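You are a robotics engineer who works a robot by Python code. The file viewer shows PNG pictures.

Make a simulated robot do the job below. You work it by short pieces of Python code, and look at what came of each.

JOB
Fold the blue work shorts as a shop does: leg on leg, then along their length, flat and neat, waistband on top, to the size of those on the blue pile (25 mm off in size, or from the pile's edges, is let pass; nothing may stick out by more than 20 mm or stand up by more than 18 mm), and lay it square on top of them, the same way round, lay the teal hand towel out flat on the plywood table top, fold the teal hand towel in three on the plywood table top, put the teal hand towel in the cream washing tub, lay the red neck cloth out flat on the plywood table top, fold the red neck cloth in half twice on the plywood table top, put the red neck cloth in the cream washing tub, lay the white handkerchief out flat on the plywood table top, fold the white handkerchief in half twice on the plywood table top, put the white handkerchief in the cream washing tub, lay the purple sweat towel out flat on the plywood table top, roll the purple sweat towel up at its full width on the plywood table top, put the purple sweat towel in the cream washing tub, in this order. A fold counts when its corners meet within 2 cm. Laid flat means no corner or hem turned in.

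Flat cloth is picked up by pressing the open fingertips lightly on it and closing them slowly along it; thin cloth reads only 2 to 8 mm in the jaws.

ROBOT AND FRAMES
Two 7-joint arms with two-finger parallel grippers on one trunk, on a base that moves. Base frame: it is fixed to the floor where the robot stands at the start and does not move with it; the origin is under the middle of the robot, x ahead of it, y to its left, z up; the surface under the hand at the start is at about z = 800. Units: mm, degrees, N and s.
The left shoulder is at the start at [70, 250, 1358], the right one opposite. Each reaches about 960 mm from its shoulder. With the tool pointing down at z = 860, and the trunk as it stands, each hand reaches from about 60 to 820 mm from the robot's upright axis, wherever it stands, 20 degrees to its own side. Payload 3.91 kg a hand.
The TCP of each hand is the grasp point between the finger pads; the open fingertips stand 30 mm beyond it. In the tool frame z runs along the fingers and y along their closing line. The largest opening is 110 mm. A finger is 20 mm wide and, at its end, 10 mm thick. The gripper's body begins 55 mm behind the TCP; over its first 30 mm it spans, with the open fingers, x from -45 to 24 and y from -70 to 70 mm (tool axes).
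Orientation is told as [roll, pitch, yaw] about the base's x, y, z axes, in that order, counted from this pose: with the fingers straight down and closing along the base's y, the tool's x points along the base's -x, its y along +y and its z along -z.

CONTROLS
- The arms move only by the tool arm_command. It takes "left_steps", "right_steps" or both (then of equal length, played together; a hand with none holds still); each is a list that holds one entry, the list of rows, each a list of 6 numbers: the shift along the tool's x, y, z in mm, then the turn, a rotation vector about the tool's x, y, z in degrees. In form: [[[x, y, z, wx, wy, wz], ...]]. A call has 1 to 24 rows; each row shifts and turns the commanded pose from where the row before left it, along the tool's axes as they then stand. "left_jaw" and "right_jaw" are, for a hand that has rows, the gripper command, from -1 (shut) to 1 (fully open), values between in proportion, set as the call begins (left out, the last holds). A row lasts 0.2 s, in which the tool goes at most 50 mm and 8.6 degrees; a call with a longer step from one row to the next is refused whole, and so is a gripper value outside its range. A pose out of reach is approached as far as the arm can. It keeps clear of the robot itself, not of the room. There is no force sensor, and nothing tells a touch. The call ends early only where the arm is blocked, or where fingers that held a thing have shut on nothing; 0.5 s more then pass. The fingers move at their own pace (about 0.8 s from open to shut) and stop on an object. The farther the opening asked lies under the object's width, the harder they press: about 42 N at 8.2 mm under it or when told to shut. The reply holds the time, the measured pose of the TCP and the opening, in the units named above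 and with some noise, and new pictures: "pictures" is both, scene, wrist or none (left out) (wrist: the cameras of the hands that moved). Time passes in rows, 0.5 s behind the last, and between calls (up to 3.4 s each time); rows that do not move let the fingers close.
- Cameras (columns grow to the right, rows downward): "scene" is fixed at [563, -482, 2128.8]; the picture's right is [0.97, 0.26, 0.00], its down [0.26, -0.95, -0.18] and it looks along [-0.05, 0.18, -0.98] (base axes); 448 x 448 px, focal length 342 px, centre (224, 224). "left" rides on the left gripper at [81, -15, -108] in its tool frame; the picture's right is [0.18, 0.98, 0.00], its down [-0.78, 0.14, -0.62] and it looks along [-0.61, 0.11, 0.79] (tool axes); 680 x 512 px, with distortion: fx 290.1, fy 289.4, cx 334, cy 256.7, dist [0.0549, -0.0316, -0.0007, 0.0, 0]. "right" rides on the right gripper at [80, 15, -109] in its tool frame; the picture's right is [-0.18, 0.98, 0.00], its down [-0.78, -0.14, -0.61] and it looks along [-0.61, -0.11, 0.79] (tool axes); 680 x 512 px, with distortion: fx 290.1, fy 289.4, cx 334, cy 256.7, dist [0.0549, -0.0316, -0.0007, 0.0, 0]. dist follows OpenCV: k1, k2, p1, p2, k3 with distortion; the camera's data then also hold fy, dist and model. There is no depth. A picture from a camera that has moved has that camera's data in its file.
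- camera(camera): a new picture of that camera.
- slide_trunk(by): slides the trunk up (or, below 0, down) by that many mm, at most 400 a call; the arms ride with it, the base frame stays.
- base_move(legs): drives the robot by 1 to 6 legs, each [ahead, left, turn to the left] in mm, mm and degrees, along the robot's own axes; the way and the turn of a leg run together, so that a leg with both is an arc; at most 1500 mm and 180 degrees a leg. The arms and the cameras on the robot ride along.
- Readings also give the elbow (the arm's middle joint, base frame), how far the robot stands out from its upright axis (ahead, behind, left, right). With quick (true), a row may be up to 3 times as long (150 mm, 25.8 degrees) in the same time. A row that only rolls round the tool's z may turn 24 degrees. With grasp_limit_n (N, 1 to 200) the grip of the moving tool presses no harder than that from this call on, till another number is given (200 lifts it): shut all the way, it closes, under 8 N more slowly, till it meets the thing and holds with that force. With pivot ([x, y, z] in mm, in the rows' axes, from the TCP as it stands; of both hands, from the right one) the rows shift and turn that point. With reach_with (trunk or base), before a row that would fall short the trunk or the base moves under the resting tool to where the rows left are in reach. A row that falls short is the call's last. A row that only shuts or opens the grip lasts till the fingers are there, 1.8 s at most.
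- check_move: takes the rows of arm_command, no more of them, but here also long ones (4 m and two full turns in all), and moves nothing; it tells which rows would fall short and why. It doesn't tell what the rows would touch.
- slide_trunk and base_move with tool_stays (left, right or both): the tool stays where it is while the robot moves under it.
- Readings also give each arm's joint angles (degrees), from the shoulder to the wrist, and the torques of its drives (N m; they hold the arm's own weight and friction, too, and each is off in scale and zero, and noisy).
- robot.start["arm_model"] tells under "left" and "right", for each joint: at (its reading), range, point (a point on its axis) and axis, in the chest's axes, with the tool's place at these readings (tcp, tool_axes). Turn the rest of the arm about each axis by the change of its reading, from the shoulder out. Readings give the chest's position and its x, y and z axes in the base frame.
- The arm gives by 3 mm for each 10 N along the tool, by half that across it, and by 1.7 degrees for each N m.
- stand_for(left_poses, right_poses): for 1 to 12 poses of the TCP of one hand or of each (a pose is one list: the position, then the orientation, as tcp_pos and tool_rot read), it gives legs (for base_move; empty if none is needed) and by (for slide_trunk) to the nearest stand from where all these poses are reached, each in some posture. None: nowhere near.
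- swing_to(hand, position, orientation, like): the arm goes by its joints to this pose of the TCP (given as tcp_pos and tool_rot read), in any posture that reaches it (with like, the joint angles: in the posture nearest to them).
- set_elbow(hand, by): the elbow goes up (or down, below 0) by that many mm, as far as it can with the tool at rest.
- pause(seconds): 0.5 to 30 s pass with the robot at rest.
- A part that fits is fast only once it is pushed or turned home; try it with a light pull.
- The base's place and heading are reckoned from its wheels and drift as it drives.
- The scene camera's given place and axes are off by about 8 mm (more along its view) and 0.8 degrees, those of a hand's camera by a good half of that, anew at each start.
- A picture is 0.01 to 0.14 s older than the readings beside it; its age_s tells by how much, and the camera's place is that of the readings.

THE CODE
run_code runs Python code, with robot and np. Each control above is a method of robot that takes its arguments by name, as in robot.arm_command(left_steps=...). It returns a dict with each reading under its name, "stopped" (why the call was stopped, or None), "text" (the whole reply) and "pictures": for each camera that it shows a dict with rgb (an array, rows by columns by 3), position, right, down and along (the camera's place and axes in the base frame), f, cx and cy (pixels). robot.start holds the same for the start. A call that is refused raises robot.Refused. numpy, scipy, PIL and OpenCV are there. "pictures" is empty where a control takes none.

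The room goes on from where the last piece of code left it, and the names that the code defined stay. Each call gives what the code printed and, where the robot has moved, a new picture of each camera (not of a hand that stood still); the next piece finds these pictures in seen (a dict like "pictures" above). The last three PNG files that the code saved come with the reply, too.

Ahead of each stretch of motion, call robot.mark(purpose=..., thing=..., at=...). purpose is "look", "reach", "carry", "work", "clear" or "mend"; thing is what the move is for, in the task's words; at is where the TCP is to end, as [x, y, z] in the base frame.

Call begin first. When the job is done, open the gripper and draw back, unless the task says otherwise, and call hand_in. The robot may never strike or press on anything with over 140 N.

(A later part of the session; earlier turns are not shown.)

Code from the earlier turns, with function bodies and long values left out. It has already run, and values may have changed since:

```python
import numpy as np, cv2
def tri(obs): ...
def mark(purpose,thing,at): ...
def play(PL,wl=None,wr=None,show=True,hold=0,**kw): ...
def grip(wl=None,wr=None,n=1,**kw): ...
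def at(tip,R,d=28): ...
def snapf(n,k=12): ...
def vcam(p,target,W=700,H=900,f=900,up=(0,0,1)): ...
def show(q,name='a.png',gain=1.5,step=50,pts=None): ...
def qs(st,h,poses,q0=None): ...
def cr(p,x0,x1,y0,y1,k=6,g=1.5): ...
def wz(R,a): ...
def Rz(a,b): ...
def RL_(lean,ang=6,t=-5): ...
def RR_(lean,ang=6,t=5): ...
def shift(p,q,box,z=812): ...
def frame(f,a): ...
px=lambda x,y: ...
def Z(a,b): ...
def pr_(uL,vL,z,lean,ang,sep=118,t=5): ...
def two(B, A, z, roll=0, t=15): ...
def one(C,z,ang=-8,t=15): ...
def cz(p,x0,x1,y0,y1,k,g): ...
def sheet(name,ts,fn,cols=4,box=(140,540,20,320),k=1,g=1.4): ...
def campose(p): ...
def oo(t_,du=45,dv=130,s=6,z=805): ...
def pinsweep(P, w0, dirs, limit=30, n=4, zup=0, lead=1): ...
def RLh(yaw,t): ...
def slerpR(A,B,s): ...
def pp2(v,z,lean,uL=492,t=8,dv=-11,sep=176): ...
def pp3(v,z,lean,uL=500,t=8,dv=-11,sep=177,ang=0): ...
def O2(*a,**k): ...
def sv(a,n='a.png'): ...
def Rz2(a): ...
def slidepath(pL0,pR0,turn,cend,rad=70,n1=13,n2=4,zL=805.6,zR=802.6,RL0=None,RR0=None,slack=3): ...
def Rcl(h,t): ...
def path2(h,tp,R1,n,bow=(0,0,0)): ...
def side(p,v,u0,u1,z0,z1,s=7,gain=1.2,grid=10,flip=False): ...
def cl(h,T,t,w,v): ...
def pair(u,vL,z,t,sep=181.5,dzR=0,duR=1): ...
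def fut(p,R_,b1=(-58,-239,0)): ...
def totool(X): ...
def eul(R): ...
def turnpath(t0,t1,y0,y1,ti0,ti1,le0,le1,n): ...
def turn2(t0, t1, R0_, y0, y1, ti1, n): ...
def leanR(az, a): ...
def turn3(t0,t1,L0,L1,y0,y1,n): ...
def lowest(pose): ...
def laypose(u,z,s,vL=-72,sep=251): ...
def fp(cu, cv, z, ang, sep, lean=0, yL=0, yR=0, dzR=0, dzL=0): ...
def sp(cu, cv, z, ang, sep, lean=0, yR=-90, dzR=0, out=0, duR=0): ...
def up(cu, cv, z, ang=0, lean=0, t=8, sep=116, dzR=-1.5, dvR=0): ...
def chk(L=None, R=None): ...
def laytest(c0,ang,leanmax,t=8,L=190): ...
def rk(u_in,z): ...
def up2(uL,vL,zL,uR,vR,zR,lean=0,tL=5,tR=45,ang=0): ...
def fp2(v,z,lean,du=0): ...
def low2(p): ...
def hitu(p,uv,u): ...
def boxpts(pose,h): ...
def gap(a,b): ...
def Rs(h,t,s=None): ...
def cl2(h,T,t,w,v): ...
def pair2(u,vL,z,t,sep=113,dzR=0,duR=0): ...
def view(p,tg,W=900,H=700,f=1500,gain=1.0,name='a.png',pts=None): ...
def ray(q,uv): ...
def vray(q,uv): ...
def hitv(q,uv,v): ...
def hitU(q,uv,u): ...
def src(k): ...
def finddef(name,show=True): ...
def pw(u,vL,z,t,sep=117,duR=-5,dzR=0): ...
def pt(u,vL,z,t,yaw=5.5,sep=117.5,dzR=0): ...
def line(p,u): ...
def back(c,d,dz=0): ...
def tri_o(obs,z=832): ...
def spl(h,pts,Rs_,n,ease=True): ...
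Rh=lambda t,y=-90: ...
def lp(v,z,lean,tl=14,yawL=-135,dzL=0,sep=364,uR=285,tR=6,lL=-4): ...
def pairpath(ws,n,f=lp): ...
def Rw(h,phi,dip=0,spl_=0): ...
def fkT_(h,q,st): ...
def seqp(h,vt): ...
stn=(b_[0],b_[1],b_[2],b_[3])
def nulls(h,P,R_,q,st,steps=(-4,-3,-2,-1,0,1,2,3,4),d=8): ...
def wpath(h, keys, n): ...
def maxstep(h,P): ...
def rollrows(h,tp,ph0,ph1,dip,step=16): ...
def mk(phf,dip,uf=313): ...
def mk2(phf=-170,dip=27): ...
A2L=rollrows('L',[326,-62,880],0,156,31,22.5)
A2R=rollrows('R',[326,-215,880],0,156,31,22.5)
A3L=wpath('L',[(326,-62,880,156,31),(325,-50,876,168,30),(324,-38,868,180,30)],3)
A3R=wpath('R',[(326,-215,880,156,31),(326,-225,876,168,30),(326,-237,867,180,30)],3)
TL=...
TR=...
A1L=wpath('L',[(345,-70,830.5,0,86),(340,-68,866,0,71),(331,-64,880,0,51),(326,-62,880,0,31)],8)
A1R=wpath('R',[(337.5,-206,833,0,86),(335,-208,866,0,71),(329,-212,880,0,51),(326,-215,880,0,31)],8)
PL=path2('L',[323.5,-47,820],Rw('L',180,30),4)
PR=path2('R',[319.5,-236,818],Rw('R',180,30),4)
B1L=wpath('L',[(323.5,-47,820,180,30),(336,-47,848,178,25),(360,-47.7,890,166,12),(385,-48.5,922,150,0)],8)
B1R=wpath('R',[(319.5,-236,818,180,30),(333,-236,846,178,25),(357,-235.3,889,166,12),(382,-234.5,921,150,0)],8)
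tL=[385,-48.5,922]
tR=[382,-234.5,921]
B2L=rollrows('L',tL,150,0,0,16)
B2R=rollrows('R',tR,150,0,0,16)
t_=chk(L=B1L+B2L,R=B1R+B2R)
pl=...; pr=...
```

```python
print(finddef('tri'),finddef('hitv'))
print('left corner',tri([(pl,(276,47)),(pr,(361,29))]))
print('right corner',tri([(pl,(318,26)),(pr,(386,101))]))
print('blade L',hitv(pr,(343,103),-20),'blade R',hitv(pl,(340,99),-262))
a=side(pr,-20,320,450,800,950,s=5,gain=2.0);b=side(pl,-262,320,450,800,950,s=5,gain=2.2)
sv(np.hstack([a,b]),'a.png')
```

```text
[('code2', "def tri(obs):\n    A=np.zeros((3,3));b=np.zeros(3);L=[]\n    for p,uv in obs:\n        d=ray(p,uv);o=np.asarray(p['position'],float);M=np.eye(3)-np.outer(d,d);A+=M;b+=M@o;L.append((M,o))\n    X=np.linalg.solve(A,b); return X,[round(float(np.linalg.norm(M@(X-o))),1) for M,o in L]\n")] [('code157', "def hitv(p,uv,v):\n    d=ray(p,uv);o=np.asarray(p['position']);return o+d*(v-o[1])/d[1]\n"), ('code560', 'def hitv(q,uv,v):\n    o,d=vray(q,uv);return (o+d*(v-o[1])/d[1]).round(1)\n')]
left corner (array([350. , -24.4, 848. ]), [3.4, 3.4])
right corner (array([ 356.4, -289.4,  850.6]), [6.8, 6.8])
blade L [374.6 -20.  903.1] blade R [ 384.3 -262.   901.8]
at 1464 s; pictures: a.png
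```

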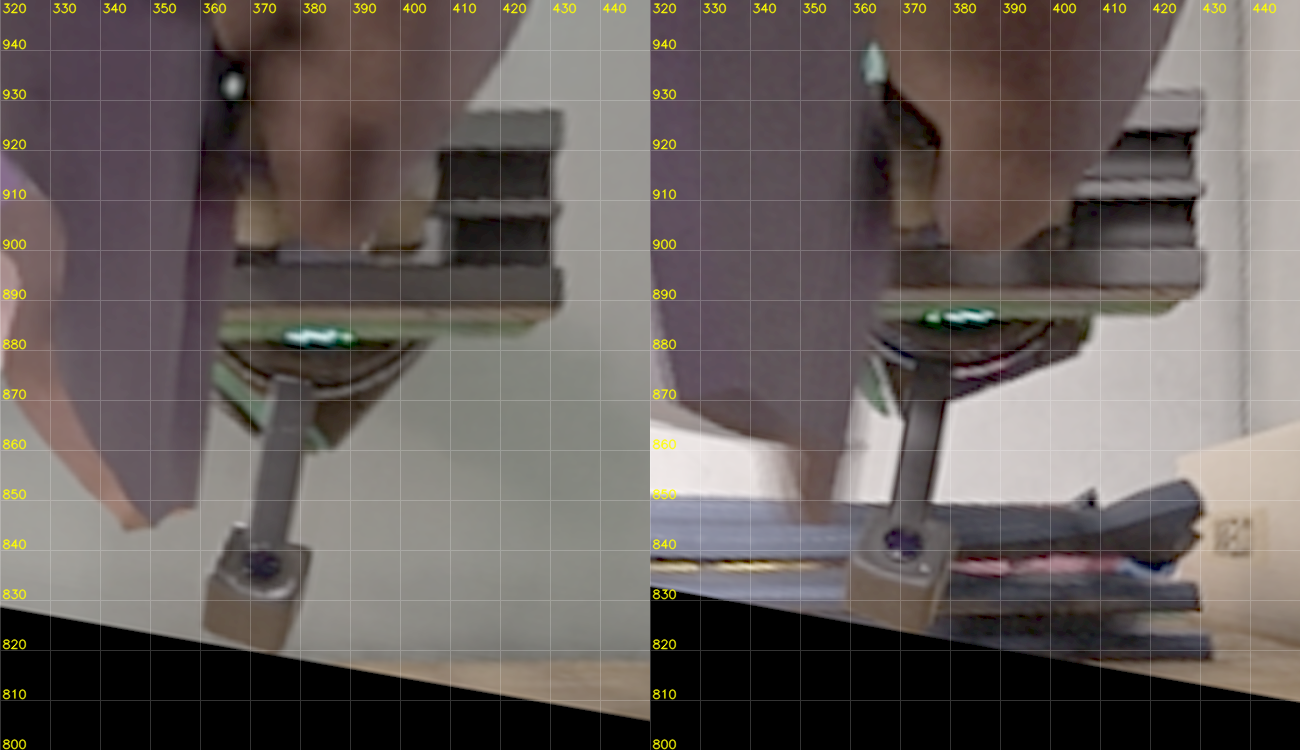

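```python
mark('work','purple sweat towel',[312,-29,847])
C1L=wpath('L',[(385,-48.5,922,0,0),(385,-50.5,884,-8,15),(362,-52,862,-23,22),(337,-52.7,846,-41,27),(313,-53,834,-60,31)],16)
C1R=wpath('R',[(382,-234.5,921,0,0),(382,-232.5,883,-8,15),(359,-231,861,-23,22),(334,-230.3,844.5,-41,27),(310,-230,832.5,-60,31)],16)
print(maxstep('L',C1L),[round(low2(p)) for p in C1R])
t_=chk(L=C1L,R=C1R);print(t_)
if 'every row' in t_ and min(low2(p) for p in C1R)>809:
    play({'L':C1L[:9],'R':C1R[:9]})
    pl=snapf('left',6); pr=snapf('right',6); ps=snapf('scene',8)
    o=O2(ps,260,480,-340,60,s=2,z=830,gain=1.4,grid=20)
    a=side(pr,-255,290,430,795,900,s=5,gain=2.0);b=side(pl,-25,290,430,795,900,s=5,gain=2.2)
    sv(np.hstack([a,b]),'a.png')
```

```text
[8.9 4.9] [819, 820, 821, 822, 823, 824, 825, 827, 830, 833, 830, 825, 821, 818, 815, 813]
every row is in reach
L t 1465.9 [356.5 -27.9 869. ] [-78.7  64.3 -24.8] err [ 0.6 -1.4  0.3] 0.3 w 12.5 q [ 20  43 -70  74 -37  46  82] elb [ 135.  303. 1199.]
R t 1465.9 [ 353.1 -254.6  867.6] [78.6 64.3 24.7] err [0.2 1.9 0.1] 0.2 w 12.8 q [  50   29 -122   76   28   30   42] elb [ 288. -640. 1243.]
at 1466 s; pictures: scene, right, left, _o.png, a.png
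```

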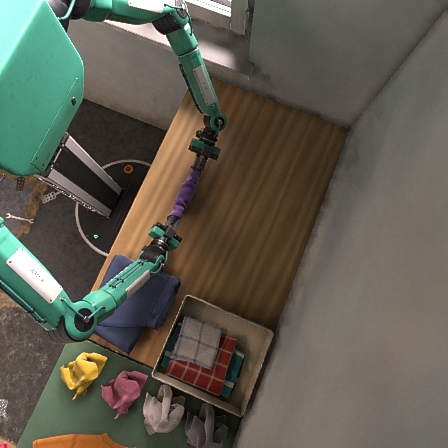

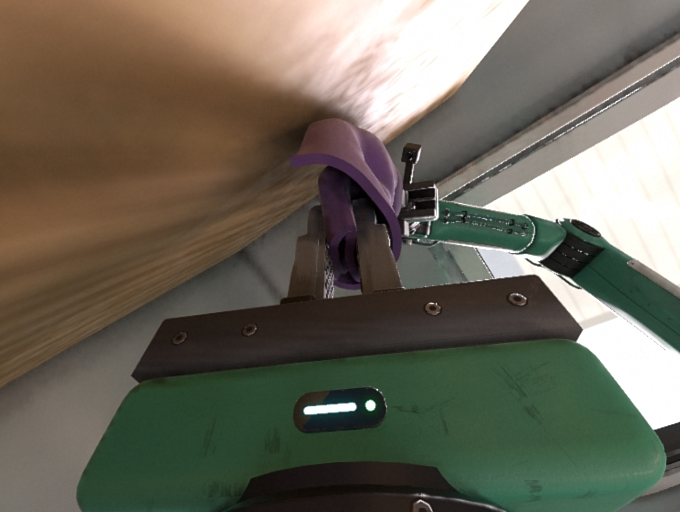

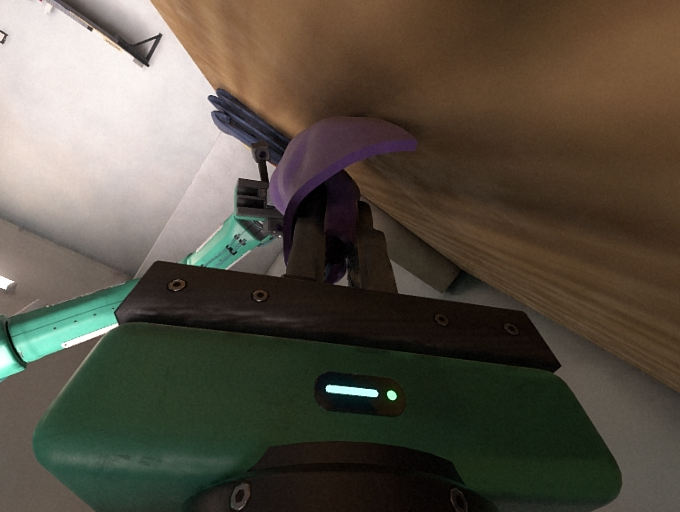

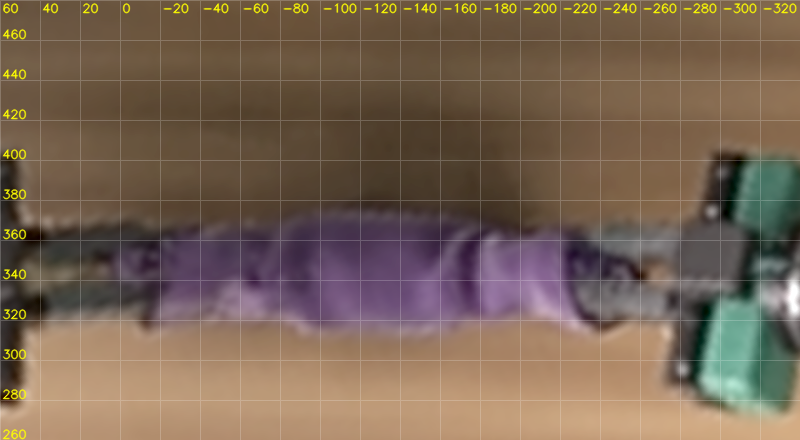

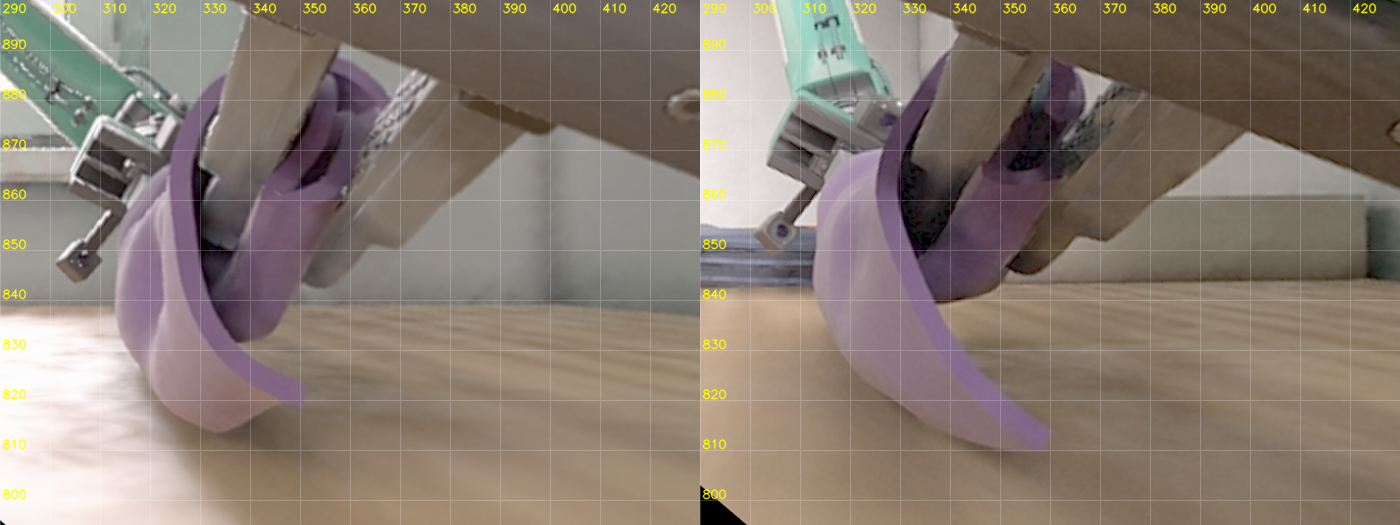

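```python
C2L=wpath('L',[(355.9,-52.2,857.7,-27.3,23.3),(336,-53.7,844,-41,27),(315,-54.5,832.5,-54,31)],7)
C2R=wpath('R',[(352.9,-230.8,856.6,-27.3,23.3),(333,-229.3,842.5,-41,27),(312,-228.5,831,-54,31)],7)
print(maxstep('L',C2L),[round(low2(p)) for p in C2R])
t_=chk(L=C2L,R=C2R);print(t_)
if 'every row' in t_ and min(low2(p) for p in C2R)>809:
    play({'L':C2L,'R':C2R})
    pl=snapf('left',6); pr=snapf('right',6); ps=snapf('scene',8)
    o=O2(ps,240,460,-340,60,s=2,z=830,gain=1.4,grid=20)
    a=side(pr,-252,250,390,790,890,s=5,gain=2.0);b=side(pl,-25,250,390,790,890,s=5,gain=2.2)
    sv(np.hstack([a,b]),'a.png')
```

```text
[6.7 4.1] [832, 830, 825, 821, 818, 815, 813]
every row is in reach
L t 1468.2 [315.3 -30.5 847. ] [-55.2  44.7 -43.8] err [ 0.3 -0.   0.1] 0.4 w 12.5 q [ 23  46 -81  80 -38  34 109] elb [ 140.  318. 1215.]
R t 1468.2 [ 312.3 -251.9  845.7] [55.  44.7 43.6] err [0.3 0.6 0.3] 0.4 w 12.8 q [  49   29 -125   81   37   20   58] elb [ 286. -638. 1239.]
at 1468 s; pictures: scene, right, left, _o.png, a.png
```

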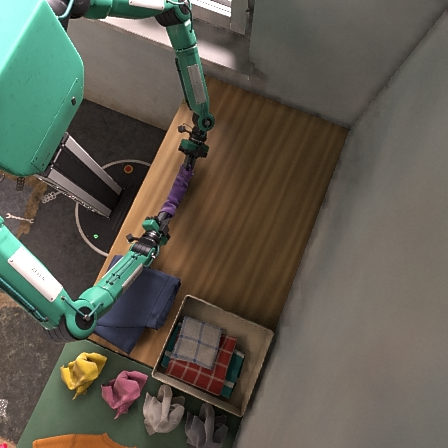

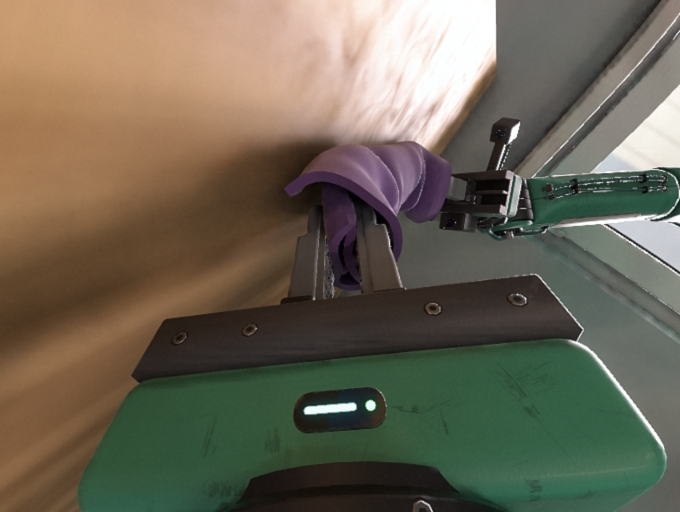

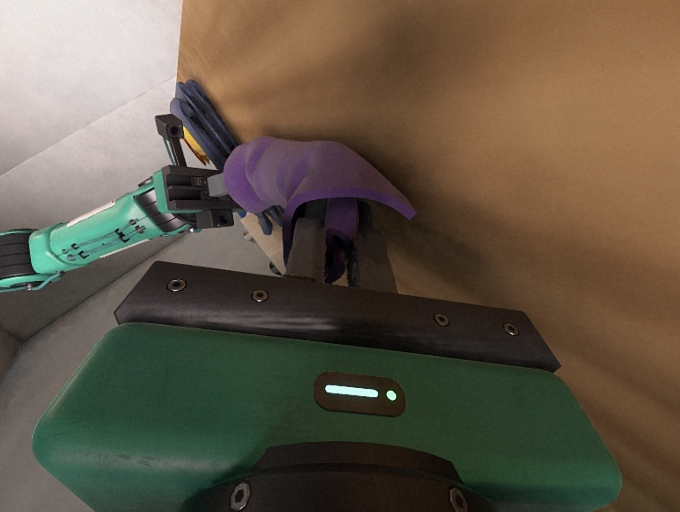

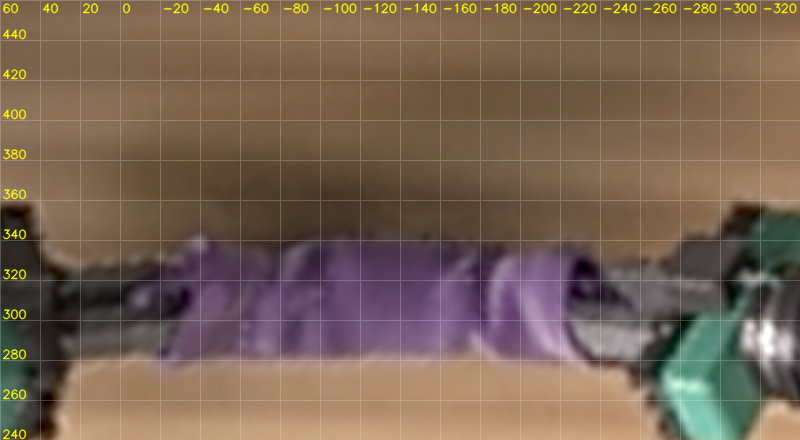

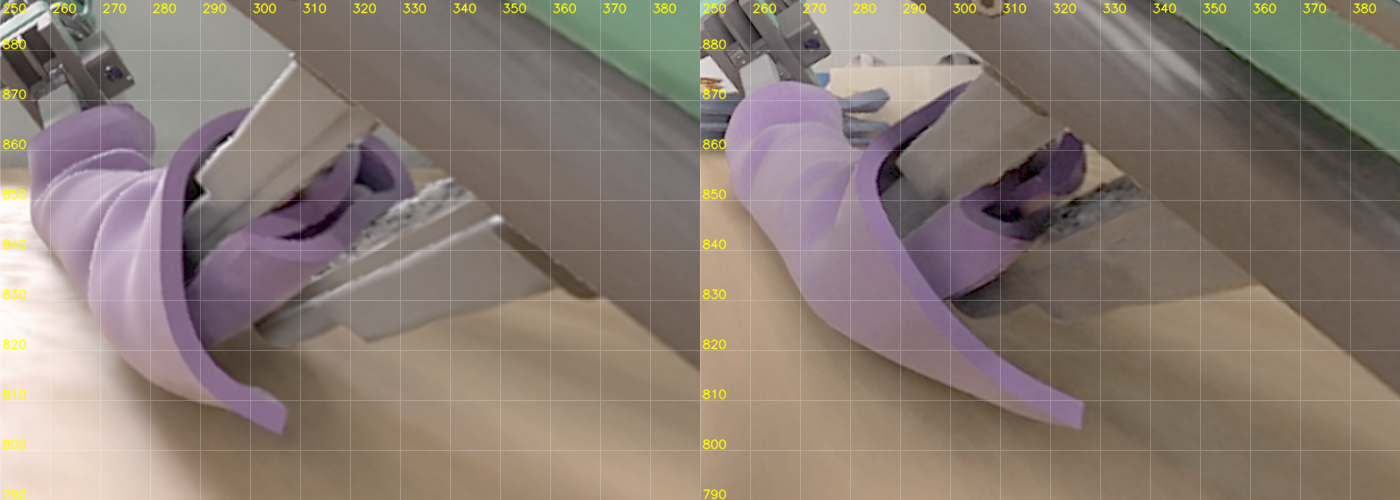

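```python
mark('clear','purple sweat towel',[315,22,880])
grip(wl=24,wr=24,n=1)
DL=wpath('L',[(315,-54.5,832.5,-54,31),(315,-38,836,-54,31),(315,-20,843,-52,32),(315,-2,858,-46,35)],7)
DR=wpath('R',[(312,-228.5,831,-54,31),(312,-245,834.5,-54,31),(312,-263,841.5,-52,32),(312,-281,857,-46,35)],7)
t_=chk(L=DL,R=DR);print(t_,[round(low2(p)) for p in DR])
o=qs(stn,'L',DL);print([int(x[3][3][1]) for x in o])
if 'every row' in t_:
    play({'L':DL,'R':DR})
    pl=snapf('left',8); pr=snapf('right',8); ps=snapf('scene',8)
    o=O2(ps,240,460,-340,60,s=2,z=825,gain=1.4,grid=20)
    a=side(pr,-265,250,390,790,890,s=5,gain=1.8);b=side(pl,-12,250,390,790,890,s=5,gain=2.2)
    sv(np.hstack([a,b]),'a.png')
```

```text
L t 1473.3 [315.1 -30.4 847.2] [-54.7  44.6 -43.9] err [0.1 0.1 0.3] 0.2 w 24.3 q [ 23  46 -81  80 -37  34 109] elb [ 138.  319. 1215.]
R t 1473.3 [ 311.3 -251.9  844.9] [54.9 44.5 43.8] err [-0.7  0.6 -0.5] 0.2 w 24.0 q [  49   29 -125   81   38   20   58] elb [ 285. -638. 1239.]
every row is in reach [814, 816, 818, 823, 828, 838, 850]
[320, 324, 328, 333, 338, 345, 353]
L t 1475.2 [314.4  20.7 874. ] [-59.3  44.9 -36.1] err [-0.6 -0.2 -0.1] 0.1 w 23.4 q [ 25  54 -82  86 -41  33 106] elb [ 130.  354. 1254.]
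R t 1475.2 [ 312.1 -303.5  873.1] [59.3 44.7 36.2] err [0.1 0.5 0. ] 0.1 w 24.0 q [  54   37 -127   90   33   16   54] elb [ 284. -684. 1277.]
at 1475 s; pictures: scene, right, left, _o.png, a.png
```

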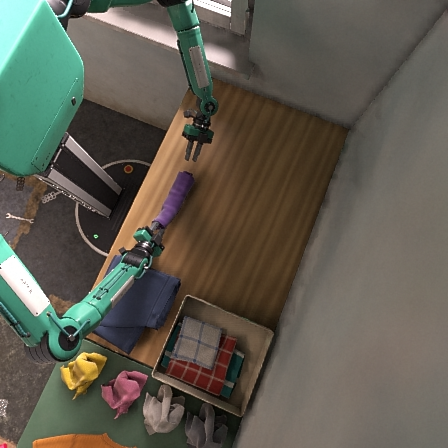

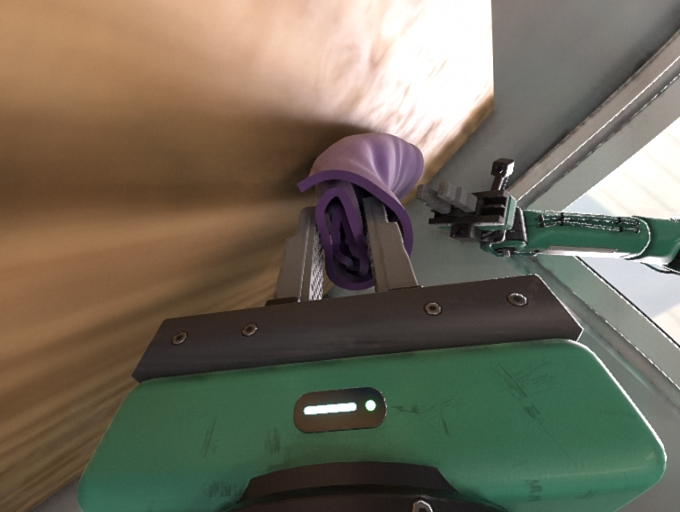

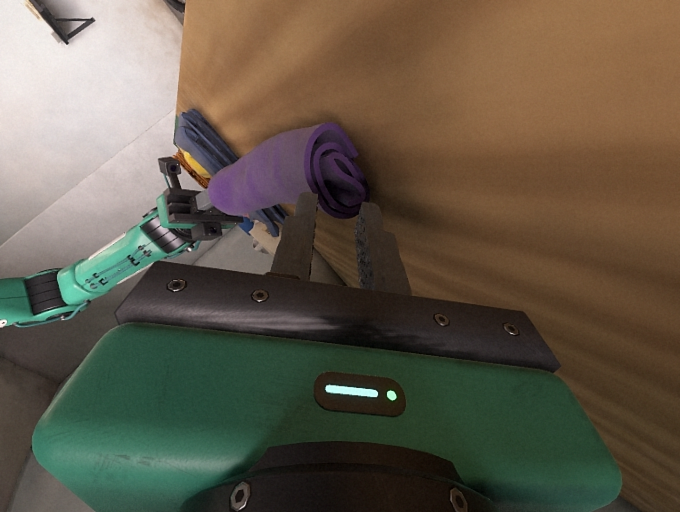

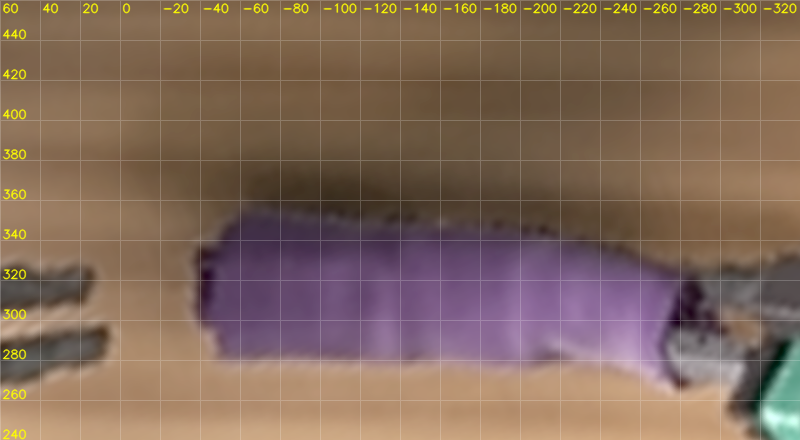

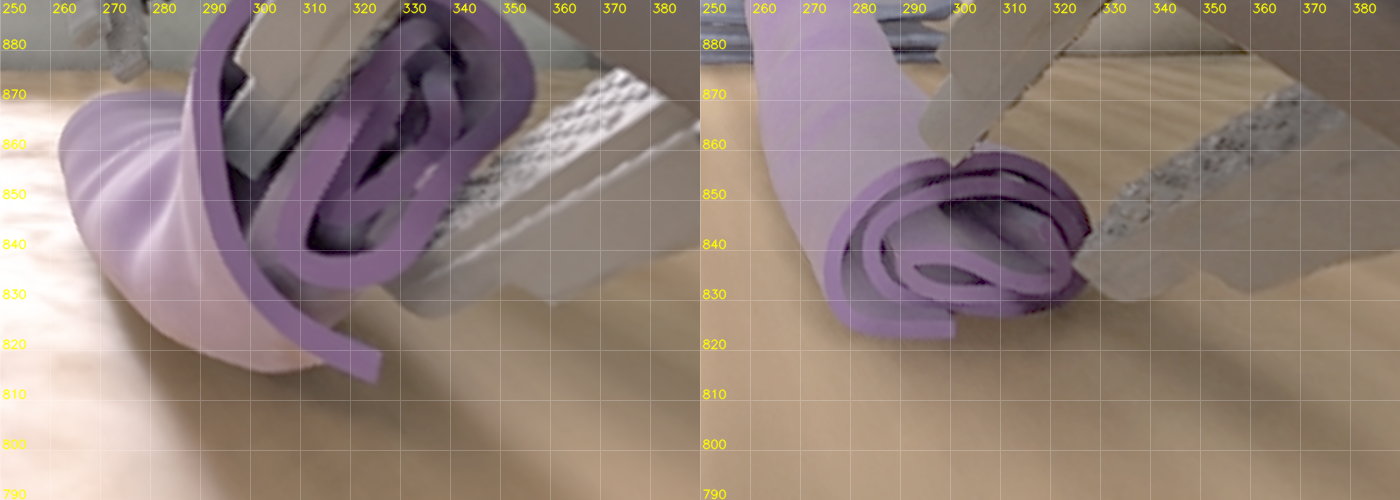

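```python
mark('mend','purple sweat towel',[312,-335,870])
DR=wpath('R',[(312,-281,857,-46,35),(312,-283,843,-46,41),(312,-292,833,-46,47),(312,-306,834,-45,49),(312,-320,846,-42,49)],9)
t_=chk(R=DR);print(t_,maxstep('R',DR),[round(low2(p)) for p in DR])
if 'every row' in t_:
    play({'R':DR},None,40)
    pl=snapf('left',8); pr=snapf('right',8); ps=snapf('scene',8)
    o=O2(ps,240,460,-360,40,s=2,z=825,gain=1.4,grid=20)
    a=side(pr,-300,250,390,790,890,s=5,gain=1.8);b=side(pl,-45,250,390,790,890,s=5,gain=2.2)
    sv(np.hstack([a,b]),'a.png')
```

```text
every row is in reach [9.5 2.9] [848, 847, 847, 847, 849, 852, 853, 858, 866]
R t 1477.7 [ 311.5 -338.   866.6] [55.8 32.8 26.1] err [-0.5  0.3 -0.5] 0.1 w 39.7 q [  59   38 -131   95   32    1   52] elb [ 295. -692. 1303.]
at 1478 s; pictures: scene, right, _o.png, a.png
```

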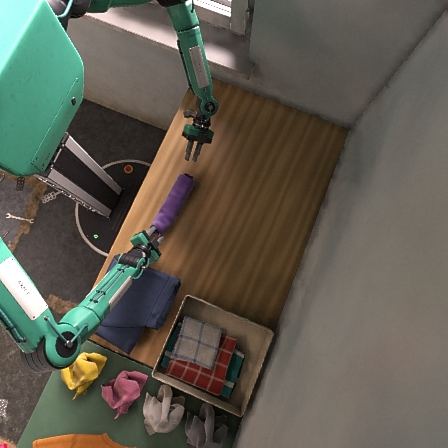

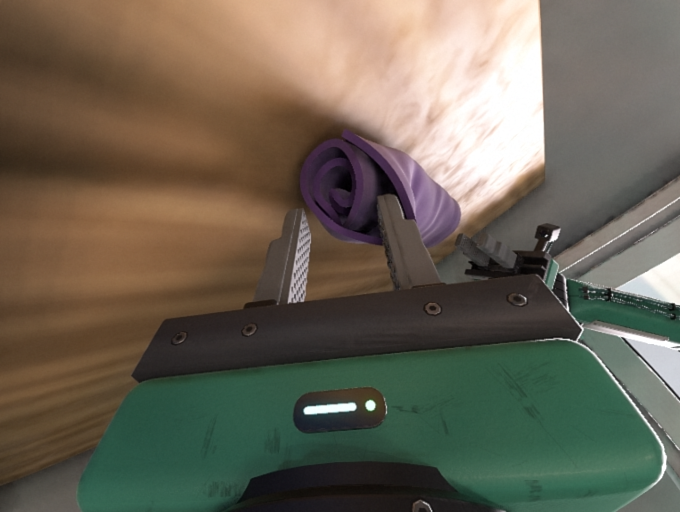

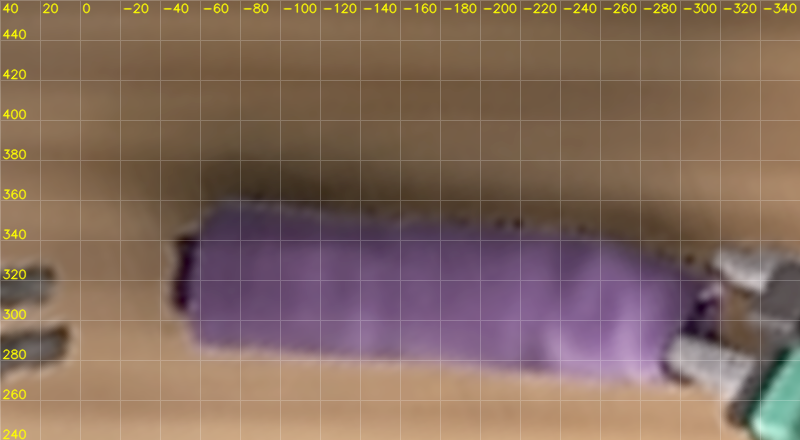

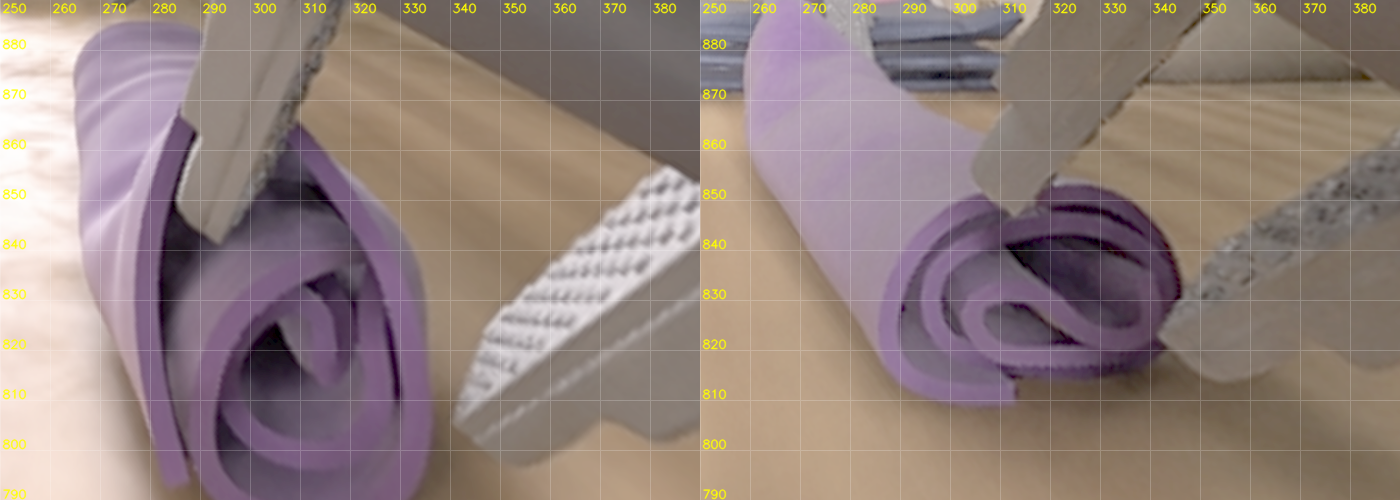

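```python
DR=wpath('R',[(312,-320,846,-42,49),(315,-324,837,-42,49),(317,-335,834,-42,49),(317,-350,841,-40,49)],6)
t_=chk(R=DR);print(t_,maxstep('R',DR),[round(low2(p)) for p in DR])
if 'every row' in t_:
    play({'R':DR})
    pl=snapf('left',8); pr=snapf('right',8); ps=snapf('scene',8)
    o=O2(ps,240,460,-380,20,s=2,z=825,gain=1.4,grid=20)
    a=side(pr,-315,250,390,790,890,s=5,gain=1.8);b=side(pl,-52,250,390,790,890,s=5,gain=2.2)
    sv(np.hstack([a,b]),'a.png')
```

```text
every row is in reach [9.5 1.4] [861, 857, 855, 854, 856, 862]
R t 1479.3 [ 316.1 -367.7  861.9] [57.5 33.7 24.9] err [-0.9  0.7 -0.2] 0.2 w 40.0 q [  60   40 -134   93   31    4   52] elb [ 292. -701. 1312.]
at 1479 s; pictures: scene, right, _o.png, a.png
```

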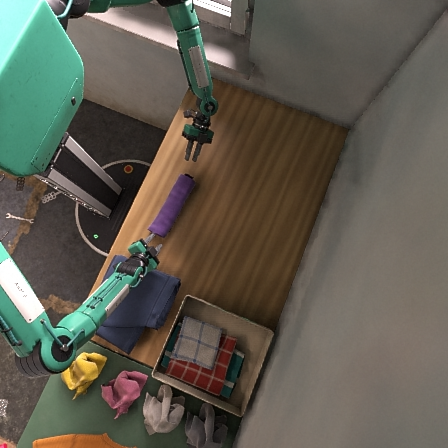

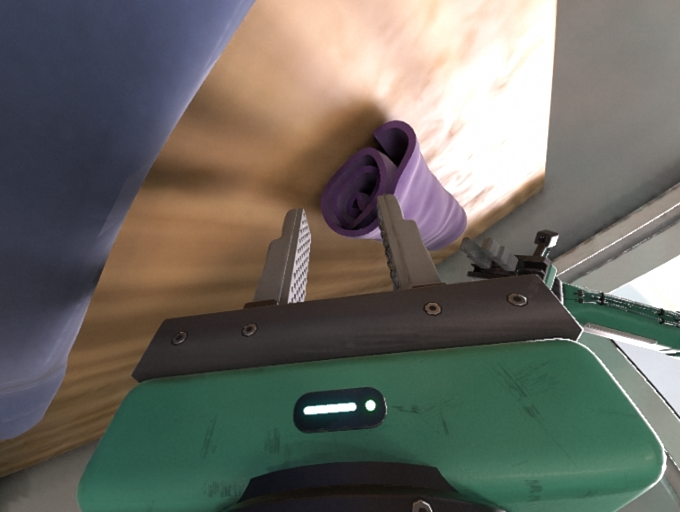

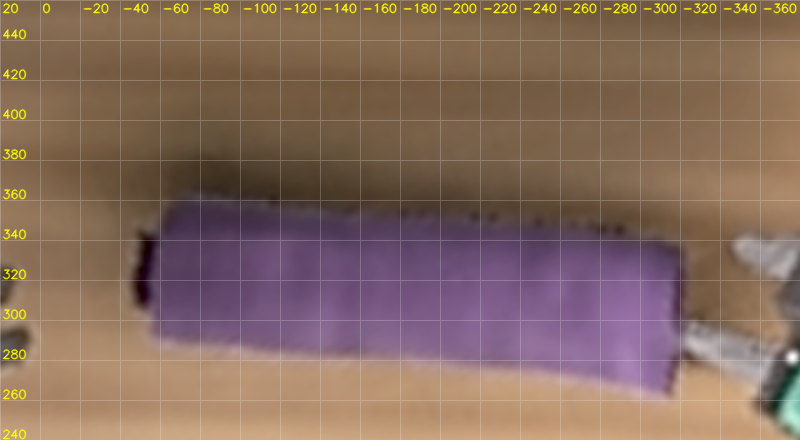

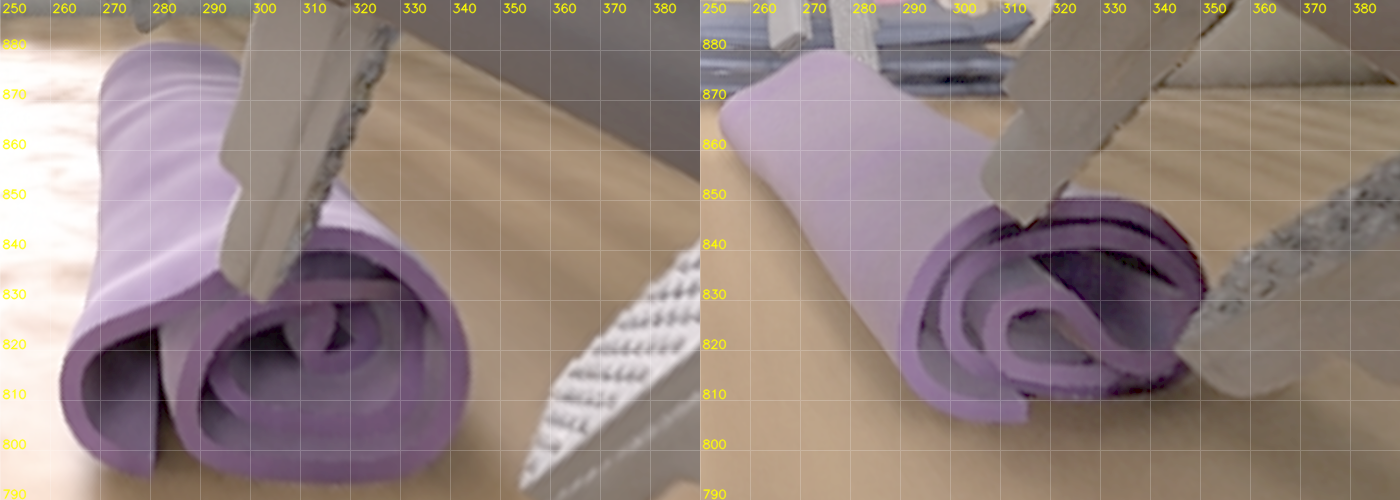

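```python
mark('mend','purple sweat towel',[302,-290,842])
PR=wpath('R',[(317,-350,841,-40,49),(312,-340,872,-27,60),(305,-315,884,-13,73),(302,-292,874,0,86)],9)
t_=chk(R=PR);print(t_,maxstep('R',PR),[round(low2(p)) for p in PR])
if 'every row' in t_:
    play({'R':PR[:4]})
    play({'R':PR[4:]},None,100)
    pr=snapf('right',8); pl=snapf('left',12); ps=snapf('scene',8)
    a=O2(pr,240,380,-350,-190,s=5,z=818,gain=1.5,grid=10)
    q=vcam(pl,[322,-52,826],700,700,1500,[0,0,1]);show(q,'/tmp/a.png',gain=2.2)
```

```text
every row is in reach [14.3  6.5] [883, 902, 917, 931, 943, 952, 956, 958, 955]
R t 1480.6 [ 309.5 -344.9  902.5] [69.7 24.   9.4] err [-0.2  0.5 -0.4] 0.1 w 40.0 q [  70   34 -138  106   30  -19   44] elb [ 335. -673. 1351.]
R t 1482.3 [ 302.  -293.   902.8] [90.1  4.  -0.1] err [0.  1.  0.9] 0.1 w 99.5 q [  68   20 -132  105   47  -49   19] elb [ 371. -583. 1328.]
at 1482 s; pictures: scene, right, _o.png, a.png
```

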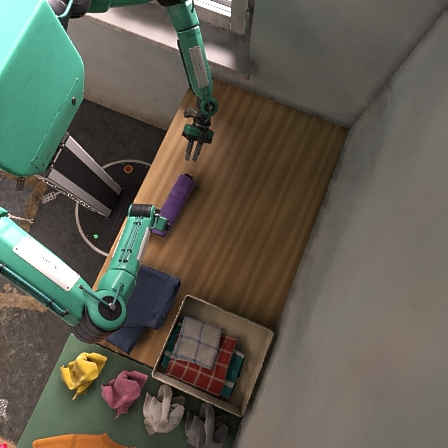

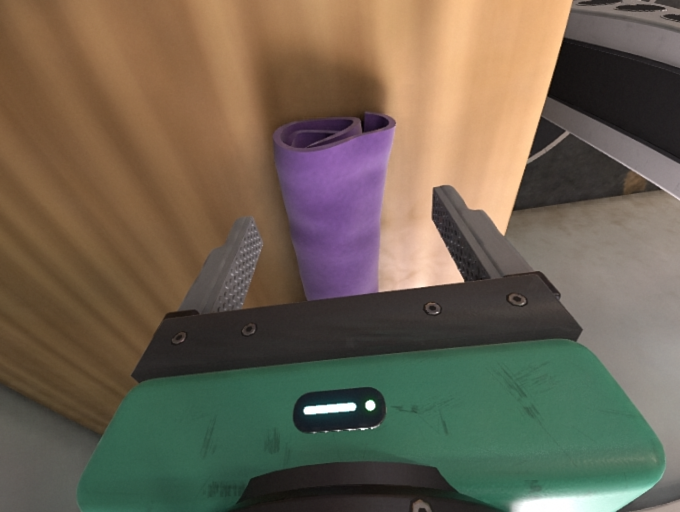

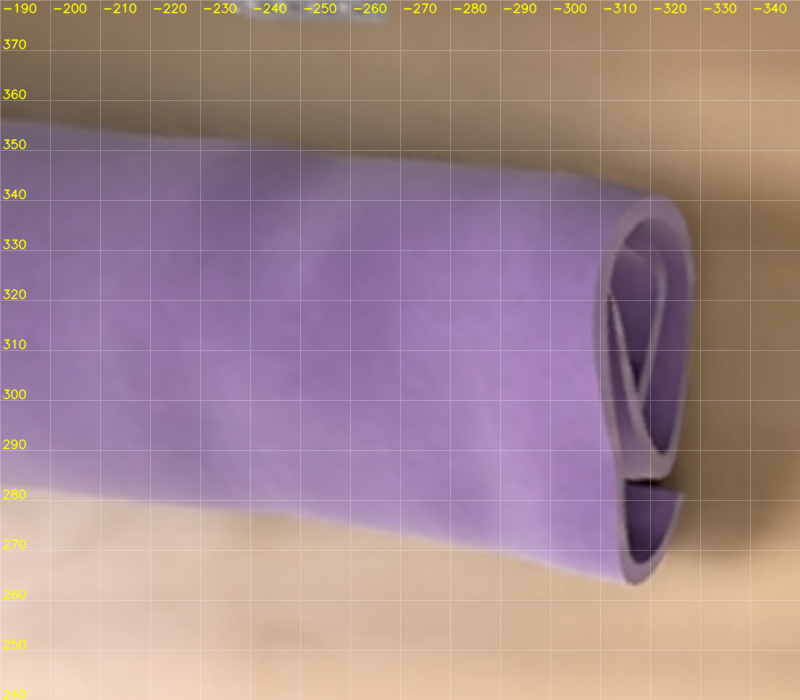

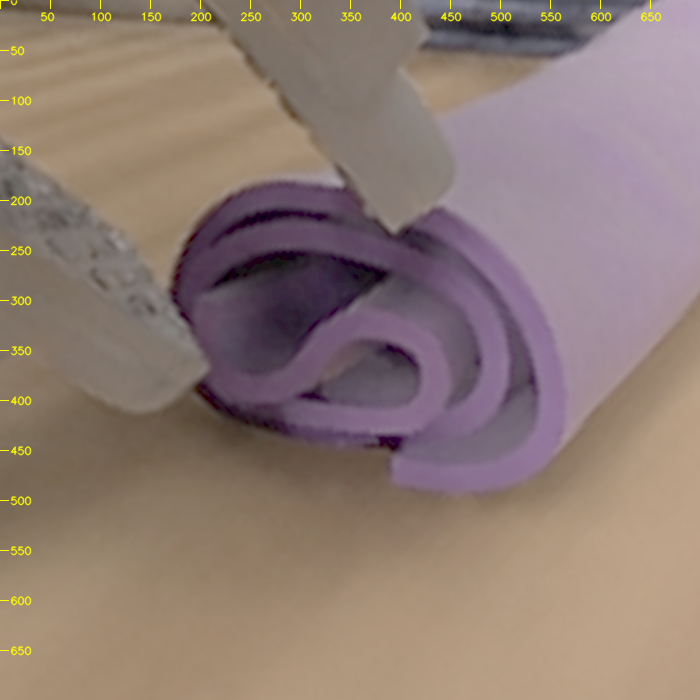

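```python
mark('look','purple sweat towel',[346,2,860])
PL=wpath('L',[(315,-2,858,-46,35),(331,-14,856,-23,30),(346,-24,849,0,25)],7)
P,Rm=PL[-1];print('cam',(P+Rm@np.array([81,-15,-108])).round())
t_=chk(L=PL);print(t_,maxstep('L',PL),[round((p[0]+p[1]@np.array([81,-15,-108]))[2]) for p in PL])
o=qs(stn,'L',PL);print([int(x[3][3][1]) for x in o])
if 'every row' in t_:
    play({'L':PL},90,None)
    pl=snapf('left',30)
    q=vcam(pl,[324,-100,828],900,700,1700,[0,0,1]);show(q,'/tmp/a.png',gain=2.6)
```

```text
cam [331. 133. 833.]
every row is in reach [5.8 6.7] [889, 879, 869, 860, 851, 842, 833]
[348, 343, 337, 330, 323, 316, 307]
L t 1484.0 [345.5   1.2 860. ] [-89.9  65.2  -0. ] err [-0.5 -0.2 -0.8] 0.2 w 89.6 q [ 17  45 -66  74 -41  48  55] elb [ 115.  312. 1199.]
at 1484 s; pictures: scene, left, a.png
```

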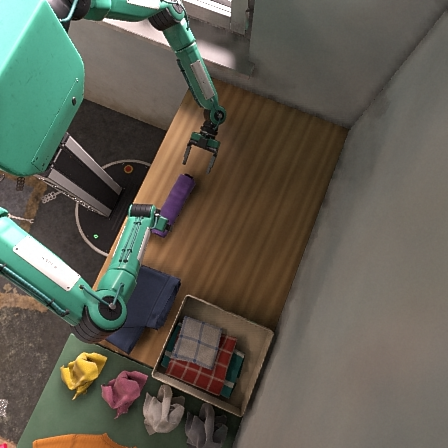

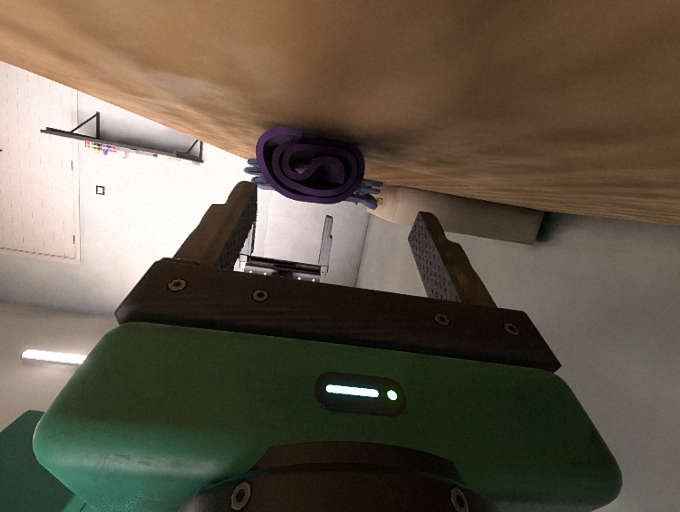

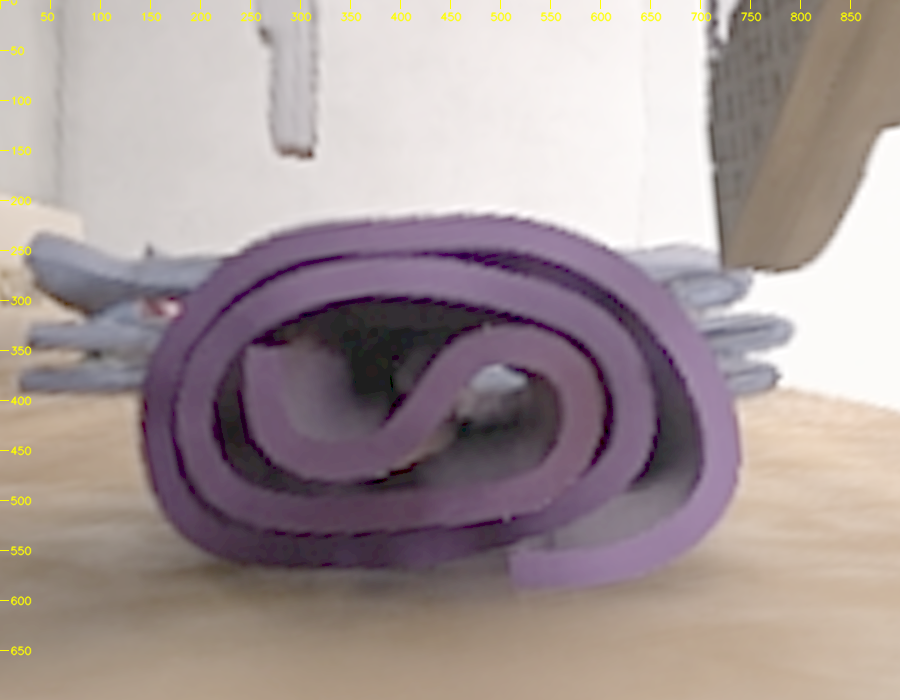

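```python
mark('mend','purple sweat towel',[317,-294,838])
RRy=wz(Rw('R',0,86),-5)
PR=path2('R',[305,-293,811],RRy,4)
t_=chk(R=PR);print(t_)
if 'every row' in t_:
    play({'R':PR},None,96)
    PR=[at([305+12*s,-293-s,811-2*s],RRy) for s in np.linspace(0,1,7)[1:]]
    play({'R':PR},None,44)
    pr=snapf('right',10); pl=snapf('left',6)
    a=O2(pr,250,380,-350,-240,s=6,z=815,gain=1.6,grid=10)
    sv(cr(pr,250,430,120,300,5,1.5),'a.png')
```

```text
every row is in reach
R t 1485.4 [ 304.7 -293.4  838.7] [85.   3.8  0.1] err [-0.1  1.5 -0.2] 0.2 w 95.7 q [  57   22 -125   95   44  -49   15] elb [ 332. -592. 1264.]
R t 1487.4 [ 316.7 -294.4  837.2] [85.   4.1  0.1] err [-0.1  1.6  0.3] 0.1 w 59.5 q [  57   22 -125   93   46  -48   13] elb [ 334. -592. 1266.]
at 1487 s; pictures: scene, right, _o.png, a.png
```

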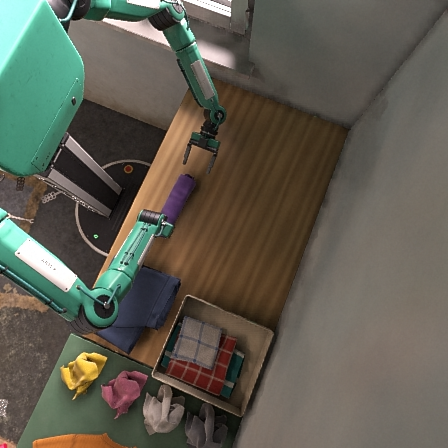

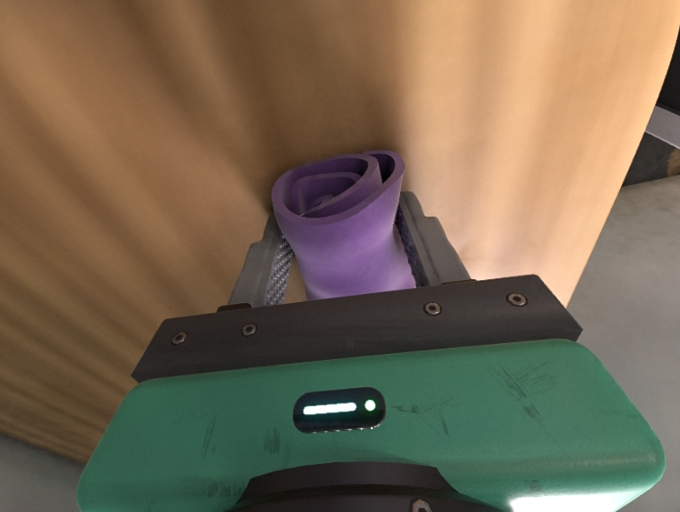

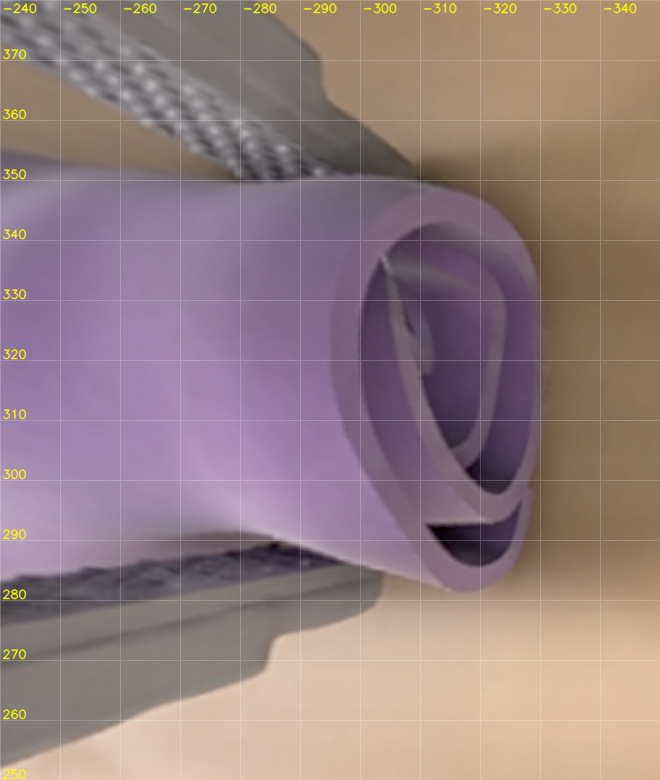

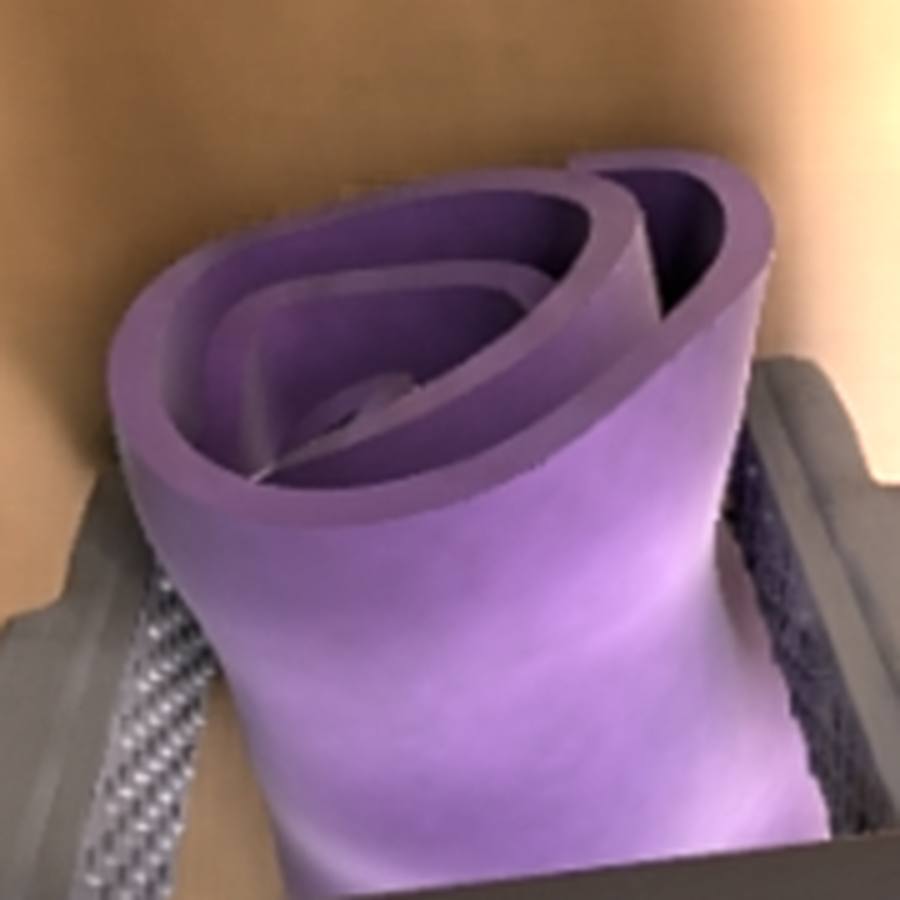

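```python
grip(wr=40,n=1)
pr=snapf('right',10); pl=snapf('left',6)
a=O2(pr,250,380,-350,-240,s=6,z=815,gain=1.6,grid=10)
sv(cr(pr,250,430,120,300,5,1.5),'a.png')
```

```text
R t 1488.9 [ 317.3 -294.5  837.4] [85.   4.   0.1] err [0.4 1.4 0.5] 0.1 w 40.0 q [  57   22 -125   93   46  -48   13] elb [ 334. -592. 1267.]
at 1489 s; pictures: scene, right, _o.png, a.png
```

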